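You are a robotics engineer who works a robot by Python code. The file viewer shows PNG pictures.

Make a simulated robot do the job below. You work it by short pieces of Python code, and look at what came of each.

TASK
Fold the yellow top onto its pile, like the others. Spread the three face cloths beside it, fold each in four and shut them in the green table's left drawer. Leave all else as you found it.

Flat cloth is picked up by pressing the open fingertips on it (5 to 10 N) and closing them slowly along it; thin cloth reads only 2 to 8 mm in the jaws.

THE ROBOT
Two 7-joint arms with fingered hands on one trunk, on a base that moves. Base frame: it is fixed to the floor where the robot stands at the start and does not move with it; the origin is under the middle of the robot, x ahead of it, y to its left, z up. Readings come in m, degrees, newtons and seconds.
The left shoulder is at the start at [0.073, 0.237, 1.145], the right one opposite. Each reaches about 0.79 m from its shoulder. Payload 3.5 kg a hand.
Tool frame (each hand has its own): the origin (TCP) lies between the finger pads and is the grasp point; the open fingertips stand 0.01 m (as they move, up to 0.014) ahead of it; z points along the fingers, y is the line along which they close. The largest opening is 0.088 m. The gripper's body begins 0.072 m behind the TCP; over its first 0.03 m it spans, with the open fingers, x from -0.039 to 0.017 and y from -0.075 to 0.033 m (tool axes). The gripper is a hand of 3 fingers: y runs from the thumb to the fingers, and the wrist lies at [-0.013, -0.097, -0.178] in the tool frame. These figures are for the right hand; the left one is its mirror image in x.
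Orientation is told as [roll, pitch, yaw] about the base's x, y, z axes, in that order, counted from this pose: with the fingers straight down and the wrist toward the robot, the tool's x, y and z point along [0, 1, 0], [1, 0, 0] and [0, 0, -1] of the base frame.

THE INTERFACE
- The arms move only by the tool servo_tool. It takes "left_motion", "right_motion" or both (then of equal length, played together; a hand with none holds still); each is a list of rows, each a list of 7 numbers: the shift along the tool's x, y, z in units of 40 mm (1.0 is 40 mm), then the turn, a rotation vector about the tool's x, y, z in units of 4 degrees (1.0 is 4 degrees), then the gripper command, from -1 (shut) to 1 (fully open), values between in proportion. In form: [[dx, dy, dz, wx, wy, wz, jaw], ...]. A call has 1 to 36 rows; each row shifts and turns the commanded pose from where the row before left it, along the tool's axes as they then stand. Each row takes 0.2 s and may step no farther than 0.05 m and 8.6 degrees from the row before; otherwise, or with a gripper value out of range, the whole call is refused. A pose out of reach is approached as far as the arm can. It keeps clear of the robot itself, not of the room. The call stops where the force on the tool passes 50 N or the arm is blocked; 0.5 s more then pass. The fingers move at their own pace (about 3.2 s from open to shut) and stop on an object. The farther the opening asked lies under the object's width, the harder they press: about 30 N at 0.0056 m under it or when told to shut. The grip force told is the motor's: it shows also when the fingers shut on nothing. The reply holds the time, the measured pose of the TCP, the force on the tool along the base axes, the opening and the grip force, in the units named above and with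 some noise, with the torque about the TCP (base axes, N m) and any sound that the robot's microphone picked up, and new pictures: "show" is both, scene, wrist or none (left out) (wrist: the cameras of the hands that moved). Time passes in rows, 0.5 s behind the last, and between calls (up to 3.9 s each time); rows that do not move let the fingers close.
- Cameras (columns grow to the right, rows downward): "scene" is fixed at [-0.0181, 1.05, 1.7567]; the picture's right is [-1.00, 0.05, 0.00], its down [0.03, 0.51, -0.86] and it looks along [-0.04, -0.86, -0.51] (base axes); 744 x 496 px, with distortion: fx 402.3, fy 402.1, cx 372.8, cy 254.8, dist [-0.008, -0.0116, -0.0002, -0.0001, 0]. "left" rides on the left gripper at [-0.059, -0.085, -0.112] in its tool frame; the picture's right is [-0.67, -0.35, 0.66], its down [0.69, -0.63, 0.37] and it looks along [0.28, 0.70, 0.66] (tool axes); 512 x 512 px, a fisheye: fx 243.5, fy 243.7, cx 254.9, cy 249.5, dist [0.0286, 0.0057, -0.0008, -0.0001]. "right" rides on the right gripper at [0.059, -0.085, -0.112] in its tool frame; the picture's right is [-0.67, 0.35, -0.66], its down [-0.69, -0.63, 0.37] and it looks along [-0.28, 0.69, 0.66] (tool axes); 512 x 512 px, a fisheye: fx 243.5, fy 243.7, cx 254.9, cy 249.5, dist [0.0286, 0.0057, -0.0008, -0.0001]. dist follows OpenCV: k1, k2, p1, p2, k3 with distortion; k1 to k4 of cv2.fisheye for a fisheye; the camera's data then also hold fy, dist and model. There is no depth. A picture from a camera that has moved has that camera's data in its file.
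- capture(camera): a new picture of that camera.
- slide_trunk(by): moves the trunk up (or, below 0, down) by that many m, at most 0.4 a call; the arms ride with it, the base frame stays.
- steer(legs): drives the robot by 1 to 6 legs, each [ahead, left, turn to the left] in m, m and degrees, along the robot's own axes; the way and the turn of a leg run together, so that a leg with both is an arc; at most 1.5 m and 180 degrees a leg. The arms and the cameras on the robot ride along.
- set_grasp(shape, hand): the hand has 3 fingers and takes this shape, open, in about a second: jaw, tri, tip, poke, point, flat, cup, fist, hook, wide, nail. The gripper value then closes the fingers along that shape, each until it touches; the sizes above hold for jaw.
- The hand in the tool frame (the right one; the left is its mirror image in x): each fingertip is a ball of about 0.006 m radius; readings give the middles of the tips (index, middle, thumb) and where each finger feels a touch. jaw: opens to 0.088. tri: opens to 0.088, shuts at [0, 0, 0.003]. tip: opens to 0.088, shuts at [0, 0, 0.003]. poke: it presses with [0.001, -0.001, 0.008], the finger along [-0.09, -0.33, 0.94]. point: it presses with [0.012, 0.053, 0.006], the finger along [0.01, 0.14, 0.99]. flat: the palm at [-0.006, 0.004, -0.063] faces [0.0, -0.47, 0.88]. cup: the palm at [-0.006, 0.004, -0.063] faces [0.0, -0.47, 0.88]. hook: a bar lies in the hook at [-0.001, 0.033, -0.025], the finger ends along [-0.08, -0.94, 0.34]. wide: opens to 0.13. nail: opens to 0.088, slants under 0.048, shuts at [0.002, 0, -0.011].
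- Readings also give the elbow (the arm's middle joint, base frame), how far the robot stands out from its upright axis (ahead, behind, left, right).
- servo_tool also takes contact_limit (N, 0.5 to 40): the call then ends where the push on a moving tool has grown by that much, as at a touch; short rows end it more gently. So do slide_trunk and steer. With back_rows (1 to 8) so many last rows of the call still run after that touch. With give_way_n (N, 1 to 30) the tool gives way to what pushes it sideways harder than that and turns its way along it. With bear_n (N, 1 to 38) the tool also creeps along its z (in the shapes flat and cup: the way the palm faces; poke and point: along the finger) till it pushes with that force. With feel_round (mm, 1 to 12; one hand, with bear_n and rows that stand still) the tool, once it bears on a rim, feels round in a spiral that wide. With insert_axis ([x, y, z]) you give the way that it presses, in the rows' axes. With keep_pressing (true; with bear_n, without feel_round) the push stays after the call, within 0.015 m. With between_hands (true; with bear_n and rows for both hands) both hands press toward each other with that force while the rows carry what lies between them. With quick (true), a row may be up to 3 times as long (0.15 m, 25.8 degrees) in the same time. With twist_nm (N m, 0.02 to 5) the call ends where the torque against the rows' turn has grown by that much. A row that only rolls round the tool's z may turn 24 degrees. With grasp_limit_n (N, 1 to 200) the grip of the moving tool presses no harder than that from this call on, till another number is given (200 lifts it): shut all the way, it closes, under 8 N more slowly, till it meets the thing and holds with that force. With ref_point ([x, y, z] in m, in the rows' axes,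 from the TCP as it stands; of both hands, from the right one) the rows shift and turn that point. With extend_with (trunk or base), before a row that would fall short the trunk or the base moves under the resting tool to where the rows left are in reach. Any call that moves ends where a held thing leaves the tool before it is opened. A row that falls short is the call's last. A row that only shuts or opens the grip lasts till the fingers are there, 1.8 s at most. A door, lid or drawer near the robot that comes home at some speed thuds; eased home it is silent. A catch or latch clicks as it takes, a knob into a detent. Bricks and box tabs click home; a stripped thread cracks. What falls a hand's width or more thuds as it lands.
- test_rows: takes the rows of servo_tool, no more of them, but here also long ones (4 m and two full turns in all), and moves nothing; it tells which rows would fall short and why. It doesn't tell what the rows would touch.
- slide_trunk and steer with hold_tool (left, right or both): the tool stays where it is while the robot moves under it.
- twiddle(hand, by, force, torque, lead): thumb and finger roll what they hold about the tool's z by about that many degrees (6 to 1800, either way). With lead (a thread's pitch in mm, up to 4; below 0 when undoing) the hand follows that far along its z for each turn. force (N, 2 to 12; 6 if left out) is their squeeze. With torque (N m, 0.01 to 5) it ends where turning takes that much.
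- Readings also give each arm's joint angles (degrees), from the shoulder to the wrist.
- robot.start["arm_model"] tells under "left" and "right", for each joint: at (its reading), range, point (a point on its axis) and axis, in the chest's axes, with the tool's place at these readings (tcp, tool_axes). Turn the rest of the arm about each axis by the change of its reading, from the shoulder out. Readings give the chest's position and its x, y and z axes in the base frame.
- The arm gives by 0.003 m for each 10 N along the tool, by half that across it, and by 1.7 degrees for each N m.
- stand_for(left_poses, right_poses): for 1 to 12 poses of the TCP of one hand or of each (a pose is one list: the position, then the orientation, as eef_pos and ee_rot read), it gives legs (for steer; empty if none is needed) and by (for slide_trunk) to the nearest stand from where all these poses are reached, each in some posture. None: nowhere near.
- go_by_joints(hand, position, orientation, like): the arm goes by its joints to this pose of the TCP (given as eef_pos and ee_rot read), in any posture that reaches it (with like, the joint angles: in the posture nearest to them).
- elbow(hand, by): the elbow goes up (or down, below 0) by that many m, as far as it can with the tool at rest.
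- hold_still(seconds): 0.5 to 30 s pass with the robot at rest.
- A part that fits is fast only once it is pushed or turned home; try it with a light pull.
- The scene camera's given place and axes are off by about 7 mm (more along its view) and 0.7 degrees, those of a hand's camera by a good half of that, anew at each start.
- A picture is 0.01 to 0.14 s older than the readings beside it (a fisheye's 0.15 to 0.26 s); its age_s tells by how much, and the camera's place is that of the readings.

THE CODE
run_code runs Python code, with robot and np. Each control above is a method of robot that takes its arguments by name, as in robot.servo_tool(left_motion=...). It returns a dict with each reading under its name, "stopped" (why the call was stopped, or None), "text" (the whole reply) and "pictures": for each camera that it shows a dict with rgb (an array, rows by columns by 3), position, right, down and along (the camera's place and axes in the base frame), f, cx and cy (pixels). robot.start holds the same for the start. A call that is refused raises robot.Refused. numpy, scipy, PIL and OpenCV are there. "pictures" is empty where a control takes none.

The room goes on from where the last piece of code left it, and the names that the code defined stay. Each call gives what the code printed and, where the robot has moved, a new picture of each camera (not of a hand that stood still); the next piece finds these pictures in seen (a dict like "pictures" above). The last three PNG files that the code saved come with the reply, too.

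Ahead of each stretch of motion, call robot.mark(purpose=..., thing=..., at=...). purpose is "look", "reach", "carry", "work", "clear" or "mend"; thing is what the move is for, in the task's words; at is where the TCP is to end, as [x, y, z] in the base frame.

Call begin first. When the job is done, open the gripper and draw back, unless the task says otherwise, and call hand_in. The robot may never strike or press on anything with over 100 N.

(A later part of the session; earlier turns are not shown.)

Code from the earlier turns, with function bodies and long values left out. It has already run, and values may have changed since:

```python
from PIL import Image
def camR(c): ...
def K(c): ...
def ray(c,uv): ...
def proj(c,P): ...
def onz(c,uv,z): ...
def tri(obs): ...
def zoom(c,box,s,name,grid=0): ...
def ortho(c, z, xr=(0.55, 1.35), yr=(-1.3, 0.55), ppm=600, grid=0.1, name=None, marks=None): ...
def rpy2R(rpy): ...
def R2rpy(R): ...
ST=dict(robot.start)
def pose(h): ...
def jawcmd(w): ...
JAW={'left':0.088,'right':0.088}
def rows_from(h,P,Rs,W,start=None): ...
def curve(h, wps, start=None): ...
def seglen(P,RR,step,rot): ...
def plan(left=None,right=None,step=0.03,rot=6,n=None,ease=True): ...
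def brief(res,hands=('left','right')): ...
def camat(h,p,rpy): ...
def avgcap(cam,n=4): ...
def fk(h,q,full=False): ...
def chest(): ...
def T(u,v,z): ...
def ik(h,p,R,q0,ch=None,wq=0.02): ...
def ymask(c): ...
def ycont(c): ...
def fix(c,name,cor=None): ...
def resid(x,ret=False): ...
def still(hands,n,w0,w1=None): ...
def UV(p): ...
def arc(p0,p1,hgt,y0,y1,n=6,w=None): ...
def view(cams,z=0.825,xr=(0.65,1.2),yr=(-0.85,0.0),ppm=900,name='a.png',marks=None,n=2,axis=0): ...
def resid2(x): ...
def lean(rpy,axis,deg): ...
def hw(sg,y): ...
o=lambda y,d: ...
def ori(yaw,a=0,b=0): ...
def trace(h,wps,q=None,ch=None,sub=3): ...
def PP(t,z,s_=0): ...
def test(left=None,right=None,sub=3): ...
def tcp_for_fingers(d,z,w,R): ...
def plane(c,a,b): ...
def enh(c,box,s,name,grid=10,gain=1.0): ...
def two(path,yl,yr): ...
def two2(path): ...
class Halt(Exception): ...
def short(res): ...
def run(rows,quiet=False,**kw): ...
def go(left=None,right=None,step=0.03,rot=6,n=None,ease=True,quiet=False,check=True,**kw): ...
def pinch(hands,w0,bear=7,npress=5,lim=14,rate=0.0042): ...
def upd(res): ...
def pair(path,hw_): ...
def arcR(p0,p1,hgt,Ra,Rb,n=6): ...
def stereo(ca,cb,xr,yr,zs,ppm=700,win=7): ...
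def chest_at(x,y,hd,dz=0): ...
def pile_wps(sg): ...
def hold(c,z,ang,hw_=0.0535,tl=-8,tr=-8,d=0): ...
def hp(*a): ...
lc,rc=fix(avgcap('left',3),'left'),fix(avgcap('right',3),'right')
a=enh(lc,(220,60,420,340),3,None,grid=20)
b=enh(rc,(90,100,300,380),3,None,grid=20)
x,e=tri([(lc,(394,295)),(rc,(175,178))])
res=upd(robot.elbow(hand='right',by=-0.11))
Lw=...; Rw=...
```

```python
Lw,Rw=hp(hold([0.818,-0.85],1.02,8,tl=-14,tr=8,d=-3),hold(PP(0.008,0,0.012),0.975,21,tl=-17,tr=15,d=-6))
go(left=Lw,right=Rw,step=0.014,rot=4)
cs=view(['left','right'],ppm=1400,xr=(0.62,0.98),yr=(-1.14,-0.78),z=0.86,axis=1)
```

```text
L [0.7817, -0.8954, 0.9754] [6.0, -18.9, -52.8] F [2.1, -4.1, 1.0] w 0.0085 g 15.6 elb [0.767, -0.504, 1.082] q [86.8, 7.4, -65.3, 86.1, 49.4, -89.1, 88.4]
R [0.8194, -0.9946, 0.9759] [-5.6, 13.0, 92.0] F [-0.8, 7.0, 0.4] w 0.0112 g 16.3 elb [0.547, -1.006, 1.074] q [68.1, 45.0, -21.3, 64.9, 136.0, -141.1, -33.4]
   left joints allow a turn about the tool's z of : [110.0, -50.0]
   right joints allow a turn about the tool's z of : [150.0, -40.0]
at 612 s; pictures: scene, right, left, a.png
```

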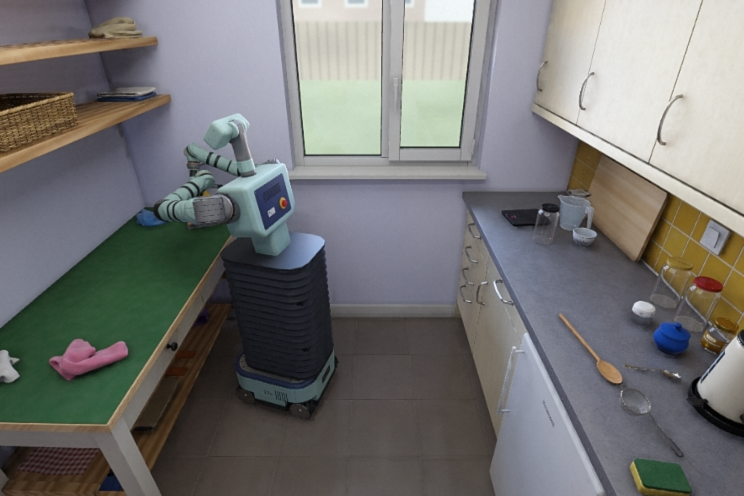

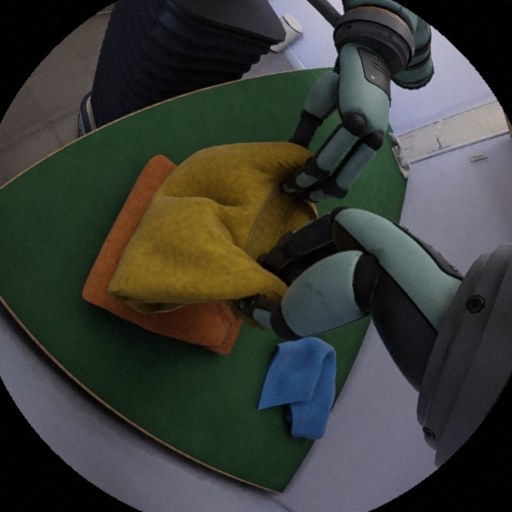

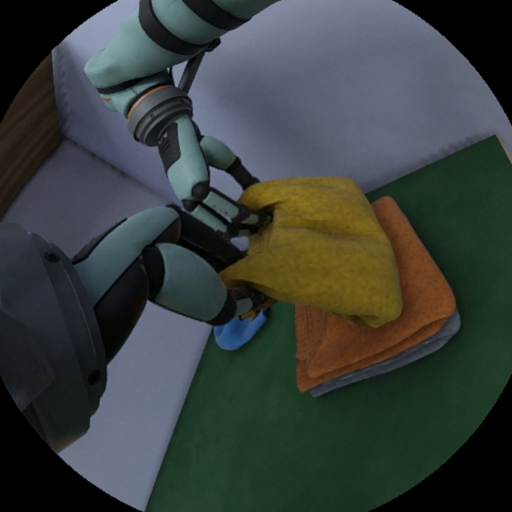

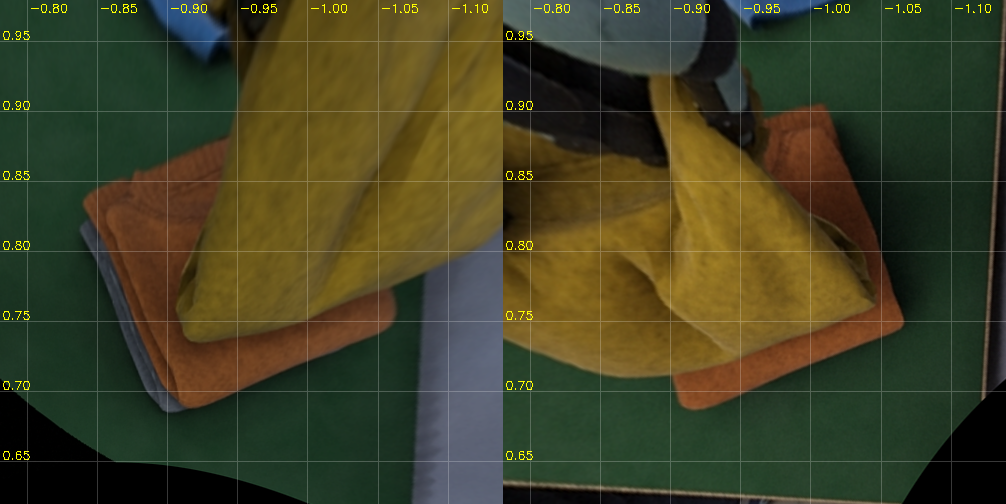

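```python
Lw,Rw=hp(hold(PP(-0.002,0,0.006),0.95,22,tl=-16,tr=15,d=-6),hold(PP(0.012,0,0.005),0.922,22,tl=-15,tr=14,d=-6),hold(PP(0.033,0,0.004),0.896,22,tl=-13,tr=11,d=-6),hold(PP(0.042,0,0.004),0.874,22,tl=-12,tr=9,d=-6))
go(left=Lw,right=Rw,step=0.01,rot=4)
cs=view(['left','right'],ppm=1400,xr=(0.62,0.98),yr=(-1.14,-0.78),z=0.865,axis=1)
```

```text
L [0.8086, -0.8891, 0.8852] [5.7, -15.0, -51.7] F [-0.8, -10.8, 23.6] w 0.0088 g 16.6 elb [0.757, -0.499, 1.049] q [81.0, 5.8, -71.5, 74.0, 42.9, -74.3, 82.9]
R [0.8507, -0.9871, 0.8891] [-6.1, 7.1, 93.0] F [-11.2, 2.2, 33.4] w 0.0122 g 16.0 elb [0.587, -0.957, 1.056] q [70.0, 31.8, -13.7, 38.1, 114.3, -130.3, -60.3]
   left joints allow a turn about the tool's z of : [90.0, -50.0]
   right joints allow a turn about the tool's z of : [150.0, -10.0]
at 617 s; pictures: scene, right, left, a.png
```

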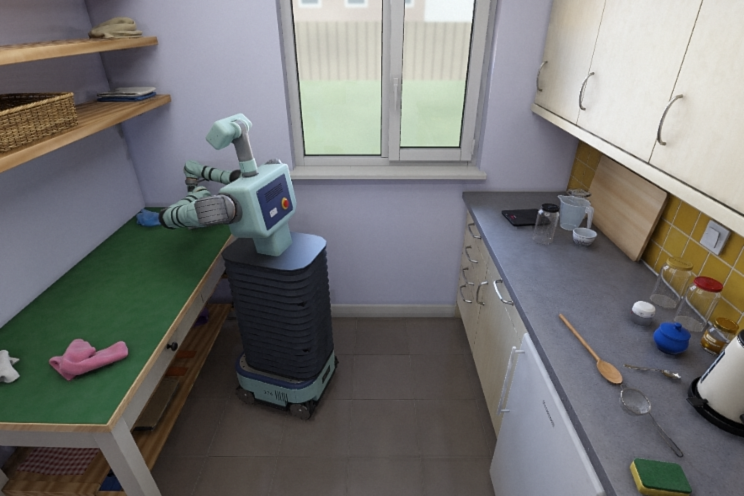

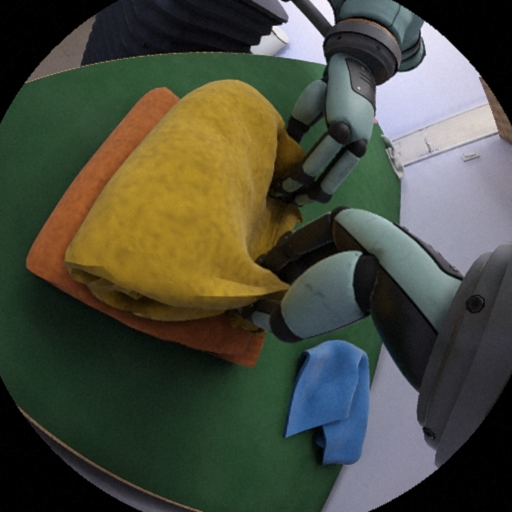

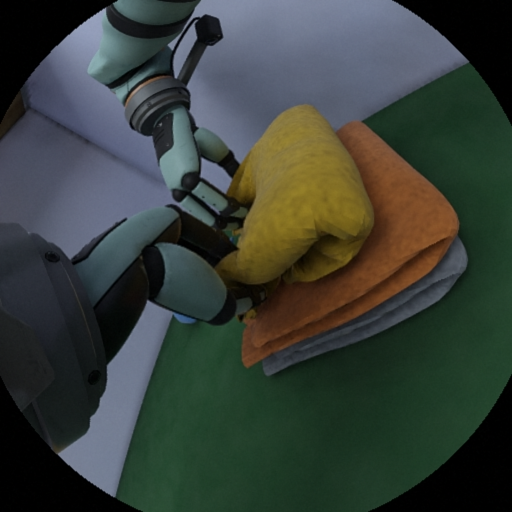

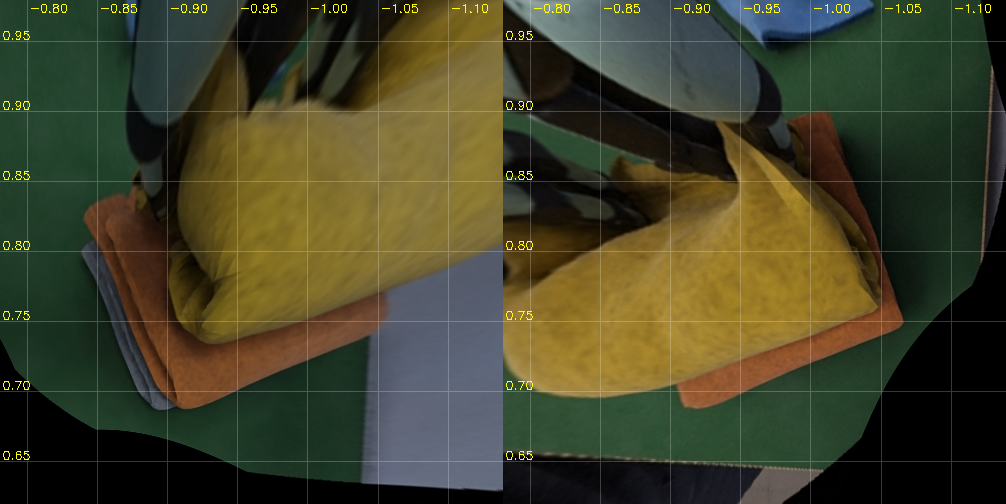

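```python
robot.mark(purpose='mend',thing='folded yellow top',at=PP(0.045,0.893).tolist())
Lw,Rw=hp(hold(PP(0.03,0,0.005),0.915,22,tl=-14,tr=12,d=-6),hold(PP(0.0,0,0.007),0.968,22,tl=-17,tr=16,d=-6),hold(PP(-0.026,0,0.009),0.966,22,tl=-18,tr=18,d=-4),hold(PP(-0.018,0,0.008),0.948,22,tl=-17,tr=17,d=-4),hold(PP(0.015,0,0.005),0.925,22,tl=-15,tr=14,d=-5),hold(PP(0.044,0,0.004),0.897,22,tl=-12,tr=10,d=-6))
go(left=Lw,right=Rw,step=0.011,rot=4)
cs=view(['left','right'],ppm=1400,xr=(0.62,0.98),yr=(-1.14,-0.78),z=0.875,axis=1)
```

```text
L [0.82, -0.888, 0.889] [6.0, -13.0, -51.1] F [-0.1, -7.9, 7.6] w 0.0085 g 15.6 elb [0.76, -0.5, 1.057] q [82.5, 6.2, -70.7, 72.6, 46.5, -75.1, 81.0]
R [0.8591, -0.9883, 0.8904] [-5.5, 8.1, 93.0] F [-11.3, 2.0, 21.6] w 0.0099 g 16.4 elb [0.594, -0.951, 1.062] q [71.8, 30.6, -12.6, 35.8, 111.5, -130.6, -60.7]
   left joints allow a turn about the tool's z of : [80.0, -50.0]
   right joints allow a turn about the tool's z of : [140.0, -10.0]
at 624 s; pictures: scene, right, left, a.png
```

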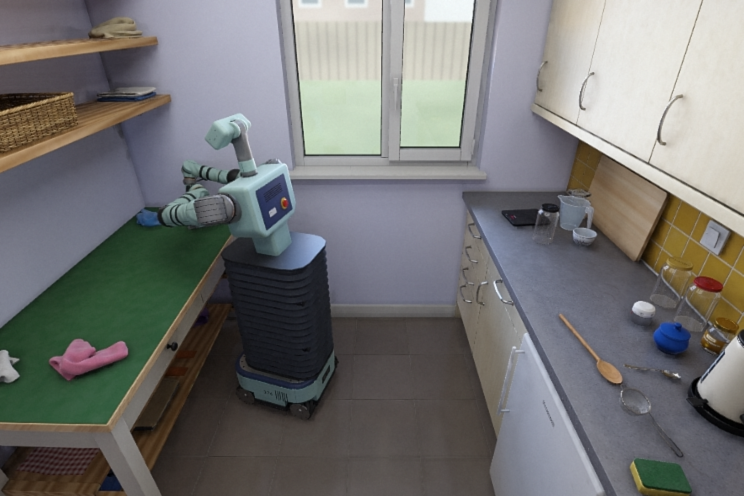

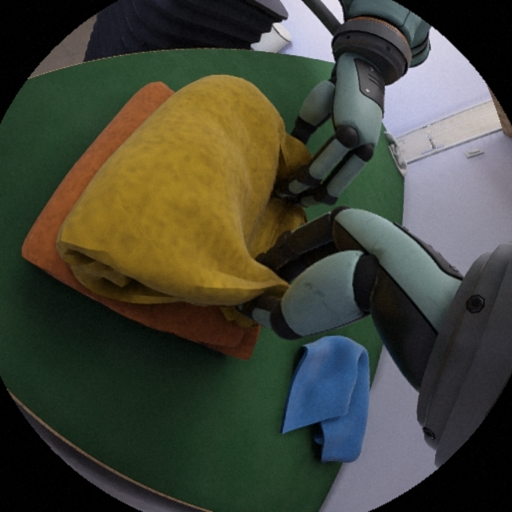

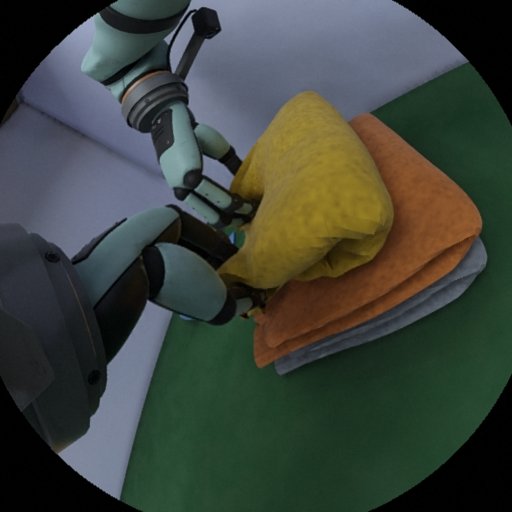

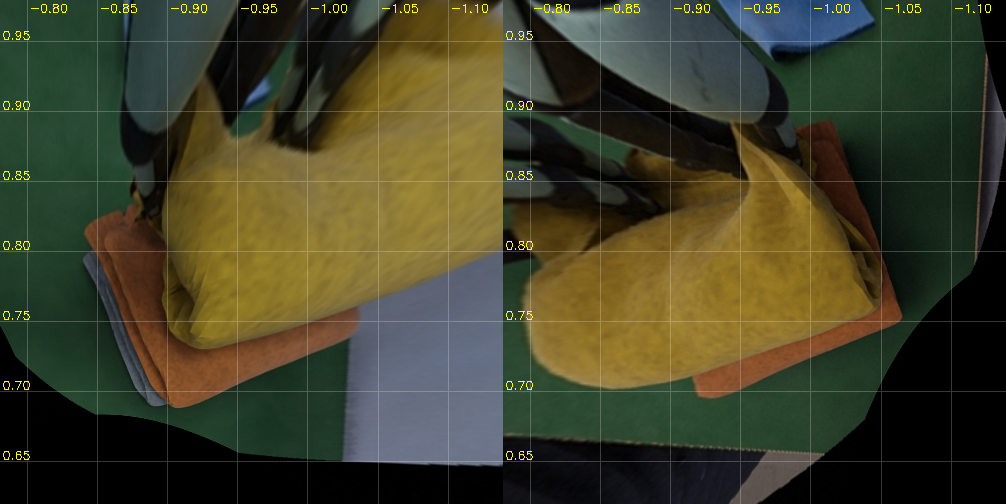

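```python
import inspect
for h in ['left','right']:
    p,R=pose(h); print(h,p.round(3),np.round(R2rpy(R),1))
```

```text
left [ 0.82  -0.888  0.889] [  6.  -13.  -51.1]
right [ 0.859 -0.988  0.89 ] [-5.5  8.1 93. ]
at 624 s; pictures: none, as the robot has not moved
```

```python
pl,Rl=pose('left'); pr,Rr=pose('right')
robot.mark(purpose='clear',thing='yellow top',at=[0.82,-0.888,0.97])
res=go(left=[(pl+[0,0,0.002],None,0.02),(pl+[0,0,0.004],None,0.036)],right=[(pr+[0,0,0.005],None,0.02),(pr+[0,0,0.007],None,0.036)],n=6)
for h in ['left','right']: print(res[h+'_fingertips'],res[h+'_width'])
```

```text
L [0.8237, -0.8863, 0.8902] [6.2, -12.4, -50.9] F [-1.1, 1.9, 2.1] w 0.0357 g 0.1 elb [0.761, -0.499, 1.058] q [82.6, 6.5, -70.3, 73.5, 47.4, -76.6, 81.2]
R [0.8635, -0.9905, 0.8923] [-5.8, 8.1, 93.0] F [2.3, -3.1, 10.2] w 0.0354 g 0.0 elb [0.593, -0.953, 1.062] q [71.7, 31.0, -12.5, 36.8, 112.1, -131.1, -60.0]
   left joints allow a turn about the tool's z of : [80.0, -50.0]
   right joints allow a turn about the tool's z of : [150.0, -10.0]
[[-0.0056, 0.0239, 0.0047], [0.0085, 0.0242, 0.0032], [0.0, -0.0251, 0.0017]] 0.0357
[[0.0049, 0.0249, 0.0038], [-0.0089, 0.0238, 0.0025], [0.0003, -0.0241, 0.0031]] 0.0354
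at 628 s; pictures: scene, right, left
```

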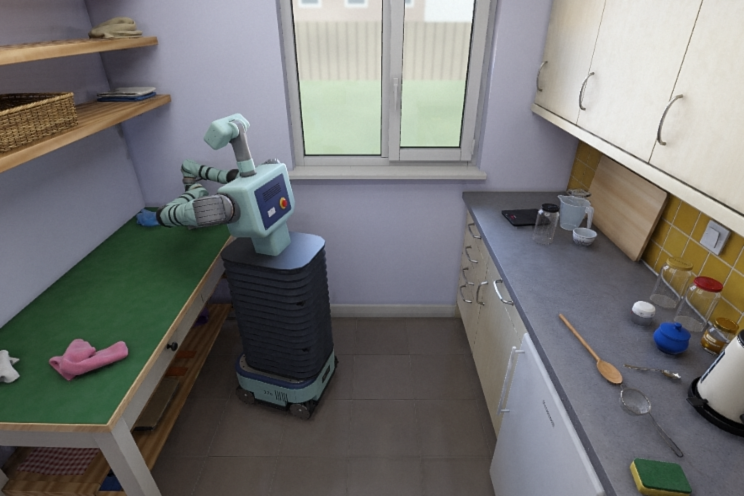

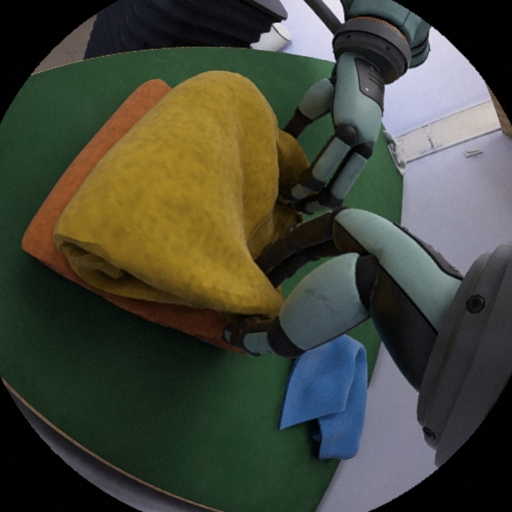

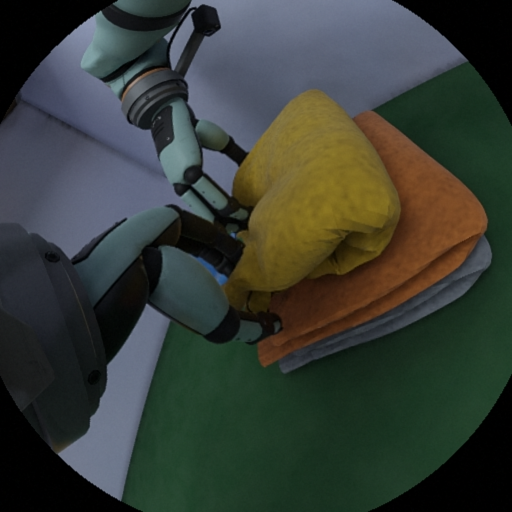

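```python
pl,Rl=pose('left'); pr,Rr=pose('right')
res=go(left=[(pl+[0.002,0.004,0.03],None,0.04),(pl+[0.0,0.02,0.085],None,0.04)],right=[(pr+[0.002,0,0.03],None,0.04),(pr+[0.0,0.0,0.085],None,0.04)],step=0.015)
```

```text
L [0.8244, -0.8664, 0.9743] [6.2, -12.4, -50.9] F [0.4, 0.9, 0.8] w 0.0391 g 0.1 elb [0.782, -0.484, 1.097] q [88.1, 12.7, -64.0, 83.9, 58.9, -88.3, 82.7]
R [0.8629, -0.9887, 0.9734] [-5.8, 8.6, 93.0] F [0.5, 0.1, 0.4] w 0.0394 g 0.1 elb [0.594, -0.964, 1.096] q [76.9, 35.1, -14.9, 42.4, 126.9, -143.5, -43.4]
   left joints allow a turn about the tool's z of : [100.0, -60.0]
   right joints allow a turn about the tool's z of : [170.0, -10.0]
at 630 s; pictures: scene, right, left
```

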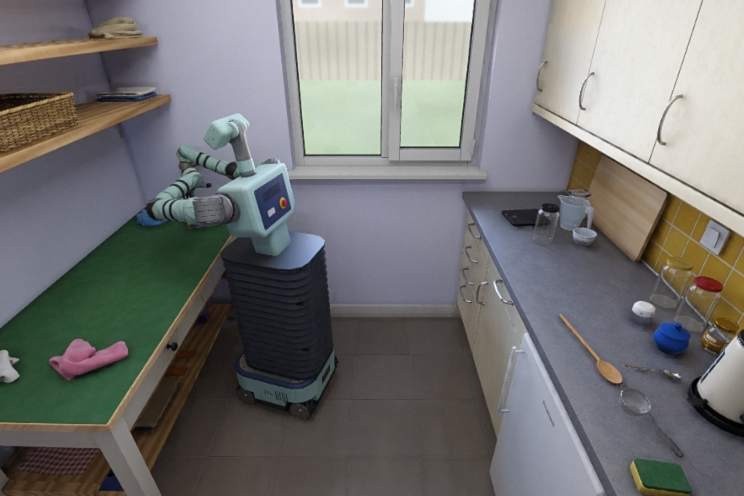

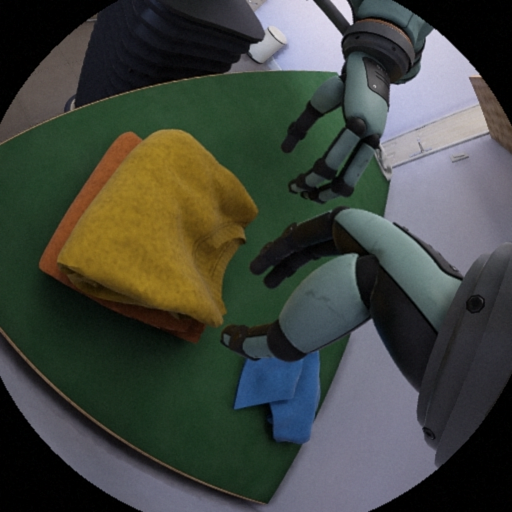

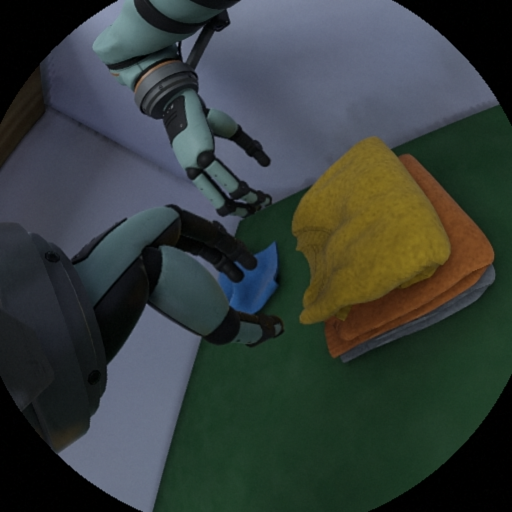

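```python
cs=view(['left','right'],z=0.90,xr=(0.65,1.0),yr=(-1.12,-0.78),ppm=1600,axis=1)
enh(cs['left'],(270,110,510,380),4,'b.png',grid=20)
enh(cs['right'],(20,110,280,360),4,'c.png',grid=20);
```

```text
at 630 s; pictures: a.png, b.png, c.png
```

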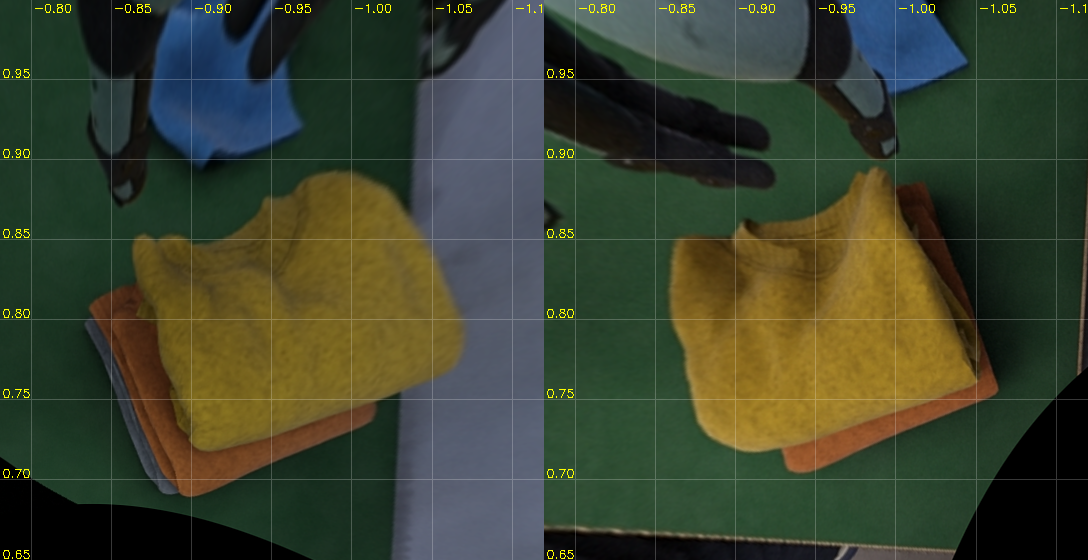

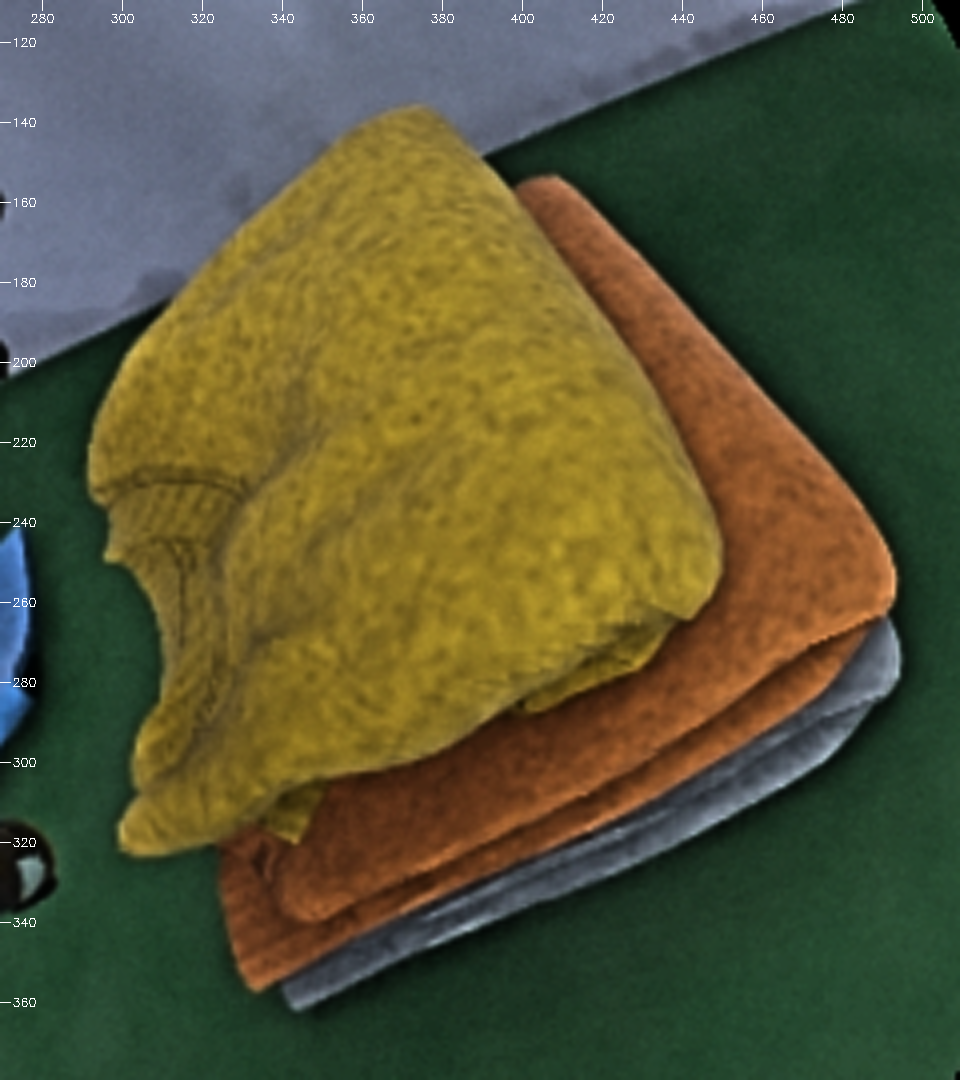

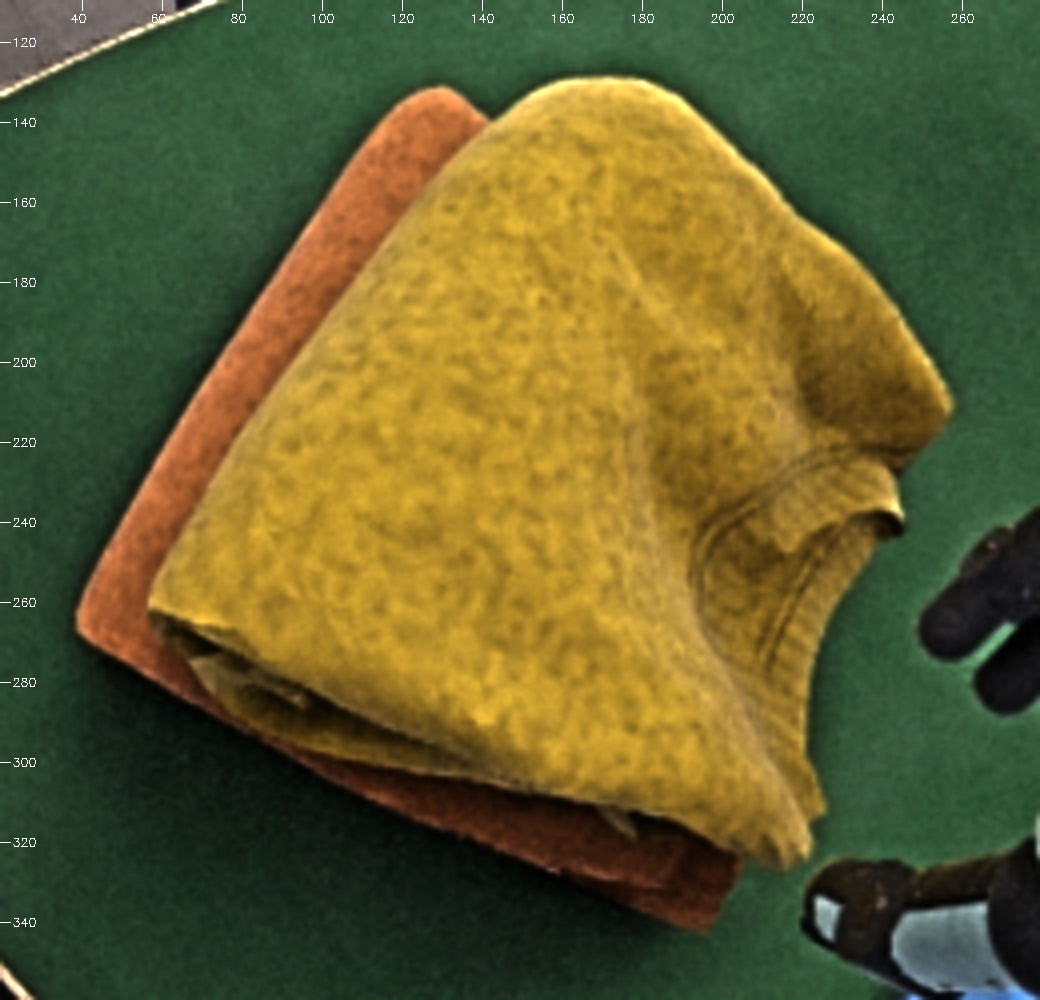

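```python
cl,cr=cs['left'],cs['right']
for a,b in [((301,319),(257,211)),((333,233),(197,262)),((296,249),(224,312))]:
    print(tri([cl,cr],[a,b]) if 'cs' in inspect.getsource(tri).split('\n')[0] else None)
```

```text
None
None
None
at 630 s; pictures: none, as the robot has not moved
```

```python
for a,b in [((301,319),(257,211)),((333,233),(197,268)),((296,249),(224,312)),((304,298),(243,238)),((372,137),(58,260)),((446,250),(165,130))]:
    print(tri([(cl,a),(cr,b)]))
Z,sc=stereo(cl,cr,(0.70,0.90),(-1.06,-0.85),np.arange(0.86,0.95,0.003),ppm=1000,win=9)
np.set_printoptions(linewidth=200)
print((Z[10::15,10::15]*1000).astype(int)); print((sc[10::15,10::15]*100).astype(int))
```

```text
(array([ 0.849 , -0.8667,  0.9016]), array([0.0003, 0.0003]))
(array([ 0.8429, -0.9632,  0.8851]), array([0.0045, 0.0045]))
(array([ 0.9047, -0.966 ,  0.8739]), array([0.0008, 0.0008]))
(array([ 0.8638, -0.8933,  0.8862]), array([0.001, 0.001]))
(array([ 0.7661, -1.0493,  0.9112]), array([0.0029, 0.0029]))
(array([ 0.7215, -0.9045,  0.9051]), array([0.0013, 0.0013]))
[[878 878 875 878 875 875 875 875 896 899 899 902 923 890]
 [890 890 890 890 878 878 875 875 896 896 899 905 905 905]
 [902 902 869 869 878 884 884 860 884 881 878 905 905 905]
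 [902 902 869 893 866 866 935 896 896 917 902 905 908 908]
 [905 905 872 872 875 872 872 896 875 908 902 902 908 917]
 [944 905 878 875 875 935 935 866 908 908 875 869 908 908]
 [893 887 911 917 917 938 890 872 872 896 884 884 884 908]
 [893 893 908 869 920 920 920 923 926 926 893 860 893 884]
 [884 884 911 872 923 920 923 923 926 926 911 881 860 860]
 [887 887 911 914 923 923 923 923 914 911 890 872 860 860]
 [887 887 899 902 902 908 914 914 908 899 887 872 860 860]
 [887 887 881 902 902 905 914 860 860 878 893 881 869 860]
 [884 881 866 866 866 863 860 935 860 890 890 878 866 860]]
[[  4 -43 -48 -38  24  60  55  37  25 -34 -56 -51 -77 -71]
 [-16 -24 -13 -13  47  50  39  11   3 -32 -74 -55 -52 -79]
 [  1 -15 -25 -22   7  18  13 -10  -5 -16 -54 -58 -68 -84]
 [ 39  -7   1  -8 -14 -10   3   0   1   0 -35 -76 -94 -94]
 [  0   3   6   2 -15  -8  -2   7  -5  -6 -12 -47 -78 -76]
 [-35 -10 -10   4  -8   4  -3   1  -4  -9  -9 -23 -61 -73]
 [-35 -31   4   9   5  11  -4  -2  -2  -6  -9 -11 -37 -79]
 [-58 -44   6   3  13  21  11   2   1  -4  -7 -12 -21 -68]
 [-52 -49   3   8   2  14  20  15  15  -1  -1 -21 -38 -68]
 [-46 -44  -7   9   3  19  17  17  23   7 -27 -37 -47 -61]
 [ -8 -42 -38 -10  20  24  21  13   1 -15 -32 -43 -47 -48]
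 [ -1 -69 -68 -36  -6  -7 -16 -21 -22 -24 -17 -18 -13  -4]
 [ -9 -61 -90 -51 -20 -22  -2 -19 -22  -4   8   8   3 -17]]
at 630 s; pictures: none, as the robot has not moved
```

```python
Rf=ori(-67.5,-28); mid=np.array([0.0,0.0436,-0.042])
tgt=np.array([0.783,-0.962,0.935]); pF=tgt-Rf@mid; print(pF, Rf@np.array([0,-0.47,0.88]))
print('cam',pF+Rf@np.array([-0.059,-0.085,-0.112]),'wrist',pF+Rf@np.array([0.013,-0.097,-0.178]))
Lw=[(pF+[0,0.02,0.035],Rf,None),(pF,Rf,None)]
Rw=[([0.88,-0.975,1.0],ori(60,0),None),([0.90,-0.96,1.01],ori(30,0),None)]
print(test(Lw+[(pF-[0,0,0.04],Rf,None)],Rw+[Rw[-1]])['text'][:400])
```

```text
[ 0.7758 -0.9447  0.8774] [-0.0007  0.0017 -0.9976]
cam [ 0.6725 -0.8493  0.9364] wrist [ 0.7231 -0.7833  0.9891]
9 rows: ['every row is in reach']
every row is in reach
left fingertips at the last pose, as now bent (base frame): [[0.78, -0.969, 0.847], [0.792, -0.964, 0.848], [0.766, -0.924, 0.824]]
right fingertips at the last pose, as now bent (base frame): [[0.92, -0.943, 1.006], [0.927, -0.955, 1.007], [0.877, -0.974, 1.009]]
at 630 s; pictures: scene
```

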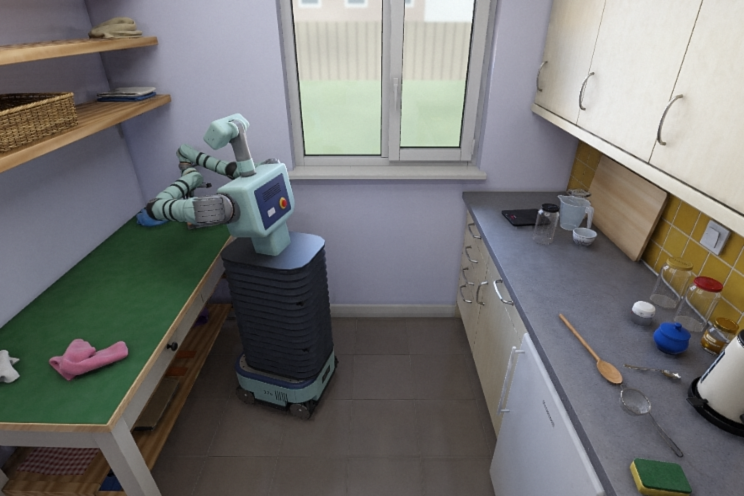

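```python
robot.mark(purpose='reach',thing='yellow top',at=pF.round(3).tolist())
res=go(left=[([0.80,-0.885,0.97],ori(-59,-19,-5),None),(pF+[0,0.015,0.075],Rf,None)],right=[([0.885,-0.975,1.0],ori(60,0),None),([0.91,-0.96,1.015],ori(30,0),None)])
res=robot.set_grasp(shape='flat',hand='left'); upd(res); print(res['left_fingertips'],res['left_width'],res['left_eef_pos'])
p,R=pose('left'); print((p+np.array(res['left_fingertips'])@R.T).round(3))
```

```text
L [0.7753, -0.9295, 0.9529] [-0.1, -28.2, -67.4] F [-0.2, 2.1, 1.4] w 0.0391 g 0.0 elb [0.766, -0.483, 1.045] q [79.0, 8.8, -65.0, 82.8, 34.2, -56.1, 69.4]
R [0.9103, -0.96, 1.0155] [0.3, 0.1, 29.9] F [0.4, -0.9, 0.0] w 0.0394 g 0.0 elb [0.571, -0.983, 1.075] q [71.1, 39.0, -16.4, 63.9, 100.9, -105.0, 5.0]
   left joints allow a turn about the tool's z of : [30.0, -50.0]
   right joints allow a turn about the tool's z of : [140.0, -30.0]
[[-0.0093, 0.0784, -0.0172], [0.0091, 0.0871, -0.0144], [-0.0392, 0.0443, -0.0379]] 0.0806 [0.7754, -0.9294, 0.953]
[[ 0.79  -0.989  1.005]
 [ 0.811 -0.99   1.007]
 [ 0.747 -0.964  1.007]]
at 634 s; pictures: scene, right, left
```

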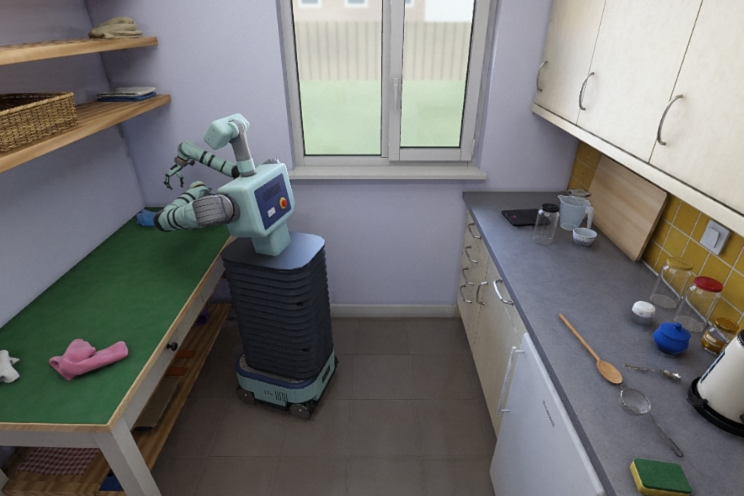

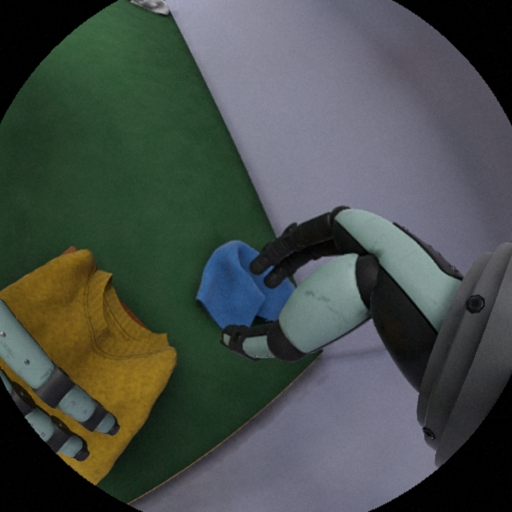

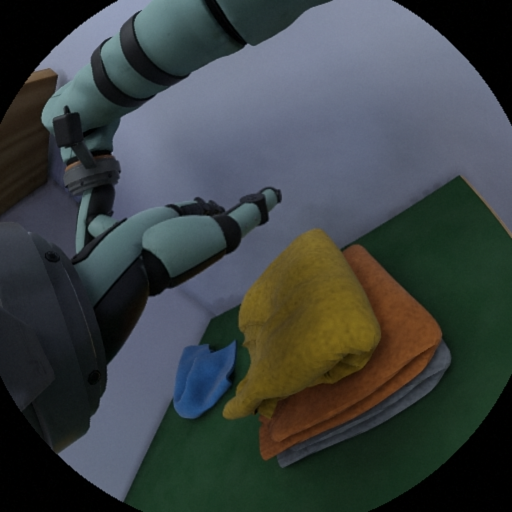

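```python
JAW['left']=0.088
print(jawcmd(0.088))
robot.mark(purpose='work',thing='yellow top',at=[0.771,-0.946,0.845])
pF2=np.array([0.771,-0.946,0.876])
res=go(left=[(pF2+[0,0.002,0.03],Rf,0.088),(pF2,Rf,0.088)],step=0.02)
res=run({'left':[[0,0,0,0,0,0,1]]*14},bear_n=10)
print(res['text'][:900])
```

```text
1.0
L [0.7705, -0.9463, 0.8765] [-0.2, -28.1, -67.8] F [0.9, 1.0, 3.2] w 0.0 g 0.0 elb [0.739, -0.496, 1.012] q [73.8, 2.7, -69.6, 71.1, 22.4, -44.8, 69.6]
   left joints allow a turn about the tool's z of : [50.0, -40.0]
L [0.77, -0.9459, 0.8561] [-0.2, -28.2, -67.8] F [0.3, 0.6, 4.2] w 0.0 g 0.1 elb [0.732, -0.496, 1.001] q [71.6, 1.5, -70.1, 68.5, 18.8, -42.1, 69.5]
   left_mean force : [0.21, 0.43, 2.67]
   right_mean force : [-0.16, -0.35, 0.55]
   left joints allow a turn about the tool's z of : [50.0, -30.0]
clock: 640.0
left_eef_pos: [0.77, -0.9459, 0.8561]
left_ee_rot: [-0.2, -28.2, -67.8]
left_ft_force: [0.3, 0.6, 4.2]
left_mean force: [0.21, 0.43, 2.67]
left_ft_torque: [0.1, 0.03, -0.35]
left_width: 0.0
left_finger_force: 0.1
left_shape: flat
left_fingertips: [[-0.0104, 0.0787, -0.02], [0.009, 0.0889, -0.0177], [-0.0344, 0.0473, -0.0399]]
left_joint angles: [71.6, 1.5, -70.1, 68.5, 18.8, -42.1, 69.5]
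left_elbow: [0.732, -0.496, 1.001]
right_eef_pos: [0.9103, -0.9599, 1.0157]
right_ee_rot: [0.3, 0.1, 29.9]
right_ft_force: [-0.1, -0.3, 0.5]
right_mean force: [-0.16, -0.35, 0.55]
right_ft_torque: [-0.1, -0.17, 0.07]
right_width: 0.0394
right_finger_force: 0.1
right_shape: jaw
right_fingertips: [[0.0049, 0.0256, 0.0036], [-0.0093, 0.0264, 0.003], [-0.0002, -0.0269, 0.0021]]
right_joint angles: [71.1, 38.9, -16.5, 63.9, 100.8, -105.0, 5.0]
right_elbow: [0.571, -0.983, 1.076]
left joints allow
at 640 s; pictures: scene, left
```

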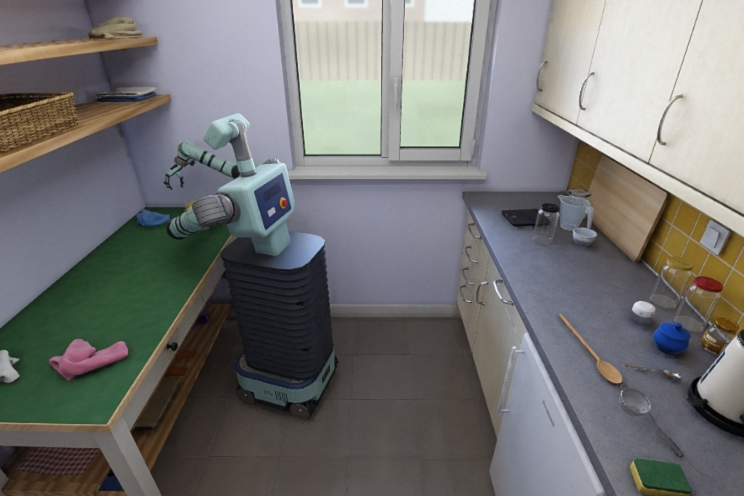

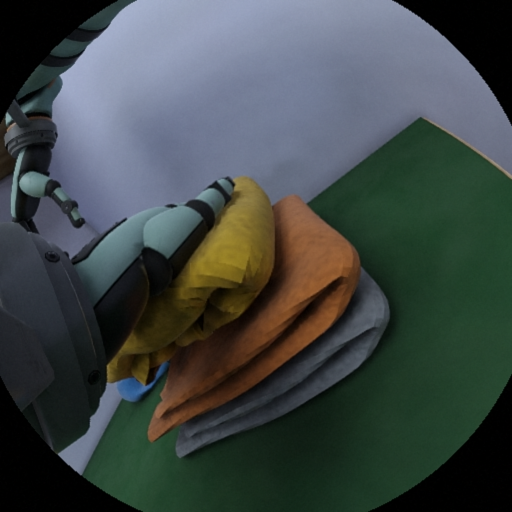

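```python
res=run({'left':[[0,0,0,0,0,0,1]]*12},bear_n=14)
p,R=pose('left'); print((p+np.array(res['left_fingertips'])@R.T).round(3))
```

```text
L [0.7704, -0.9457, 0.8406] [-0.2, -28.0, -67.8] F [0.5, 2.5, 10.6] w 0.0806 g 0.1 elb [0.726, -0.498, 0.9941] q [70.3, 0.4, -70.4, 65.8, 16.6, -39.7, 69.2]
   left_mean force : [0.13, 1.47, 6.89]
   right_mean force : [-0.14, -0.3, 0.56]
   left joints allow a turn about the tool's z of : [60.0, -30.0]
[[ 0.784 -1.007  0.898]
 [ 0.806 -1.009  0.897]
 [ 0.748 -0.981  0.899]]
at 647 s; pictures: scene, left
```

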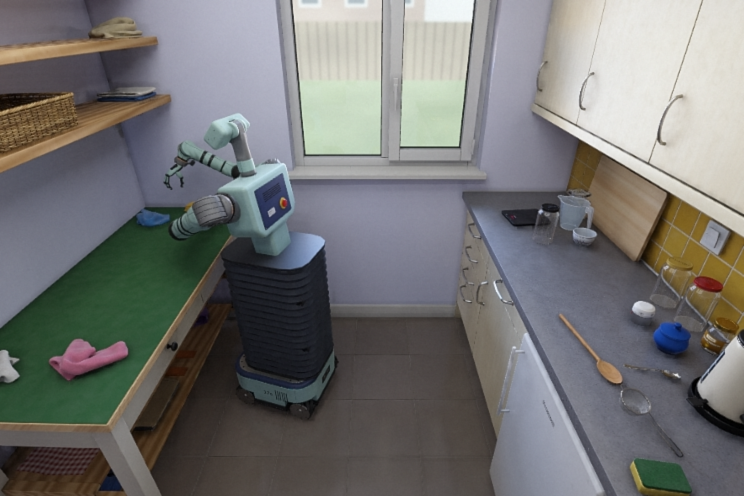

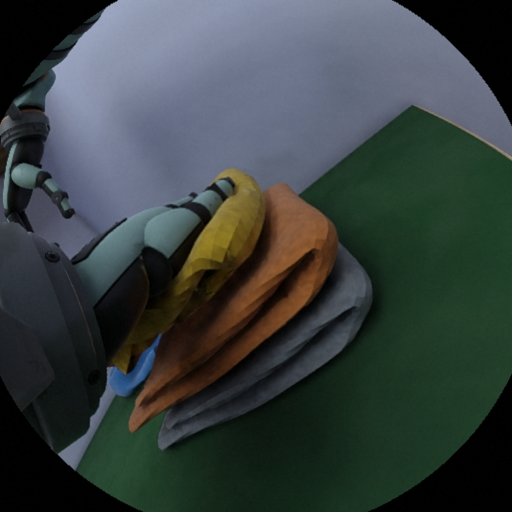

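```python
p,R=pose('left')
robot.mark(purpose='clear',thing='yellow top',at=[0.93,-0.78,1.0])
res=go(left=[(p+[0,0,0.05],None,0.088),(p+[0.02,0.03,0.11],None,0.088),([0.93,-0.79,1.0],ori(-45,-5),0.088)],step=0.035)
res=robot.set_grasp(shape='jaw',hand='left'); upd(res); JAW['left']=0.088
cs=view(['left','right'],z=0.83,xr=(0.68,1.22),yr=(-1.15,-0.75),ppm=1400,axis=1)
```

```text
L [0.9296, -0.7898, 0.9977] [0.0, -5.1, -45.1] F [-1.4, 1.0, 1.4] w 0.0 g 0.1 elb [0.812, -0.419, 1.118] q [87.6, 26.4, -57.8, 78.7, 74.6, -82.9, 68.0]
   left joints allow a turn about the tool's z of : [80.0, -80.0]
at 651 s; pictures: scene, left, a.png
```

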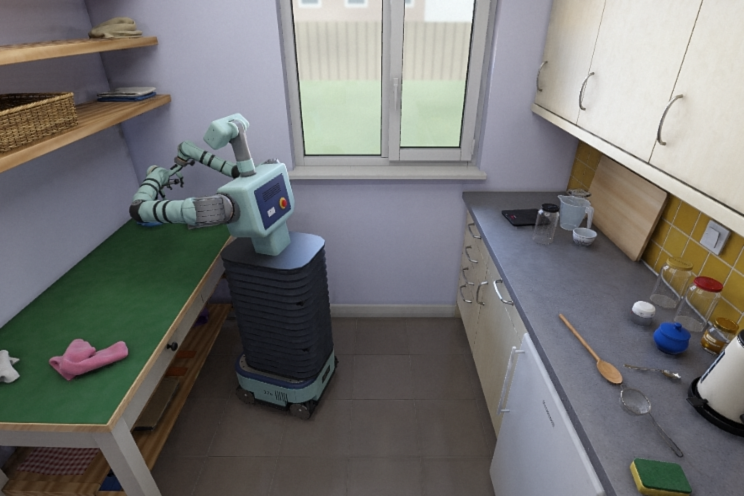

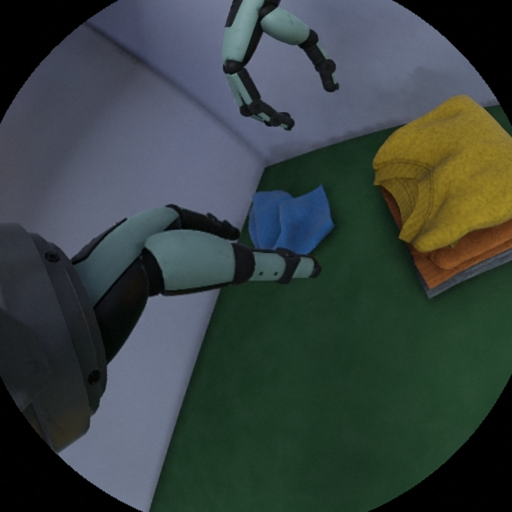

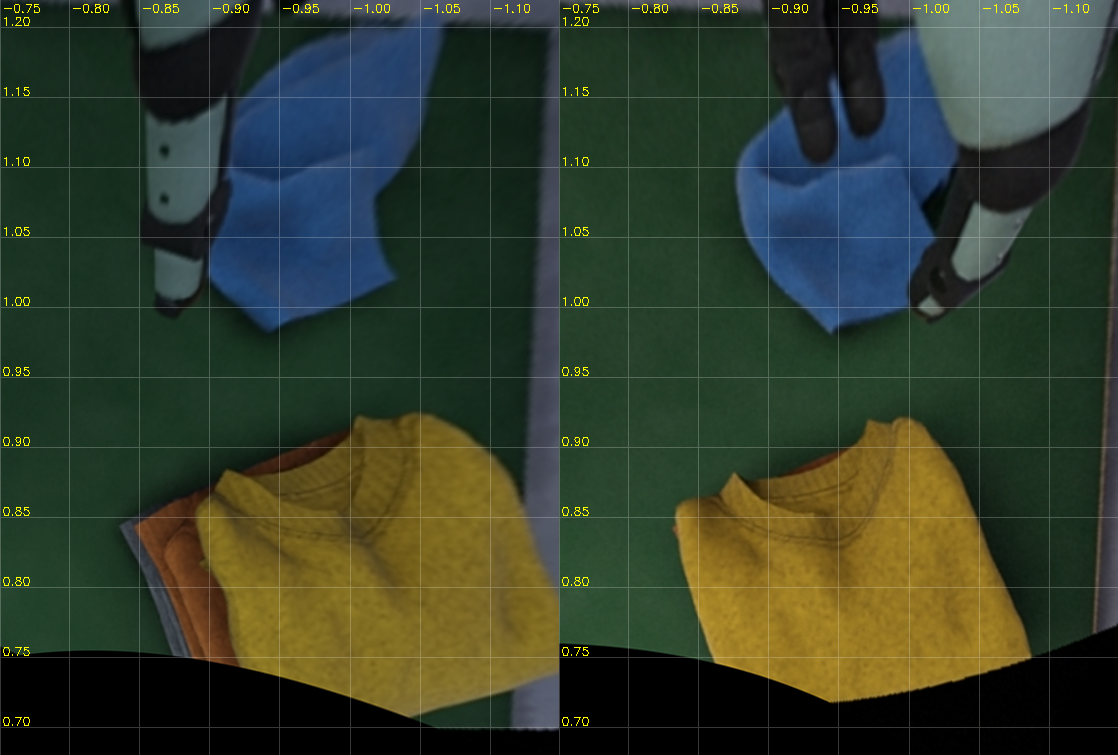

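```python
cl2,cr2=cs['left'],cs['right']
enh(cl2,(230,165,350,275),8,'a.png',grid=10,gain=1.3)
enh(cr2,(185,230,315,345),8,'b.png',grid=10,gain=1.3)
enh(cr,(220,335,335,455),8,'c.png',grid=10,gain=1.1);
print(ST['left_shape'],ST['left_fingertips'])
```

```text
jaw [[-0.0048, 0.05, 0.002], [0.0083, 0.0534, 0.0034], [-0.0084, -0.043, 0.0033]]
at 651 s; pictures: a.png, b.png, c.png
```

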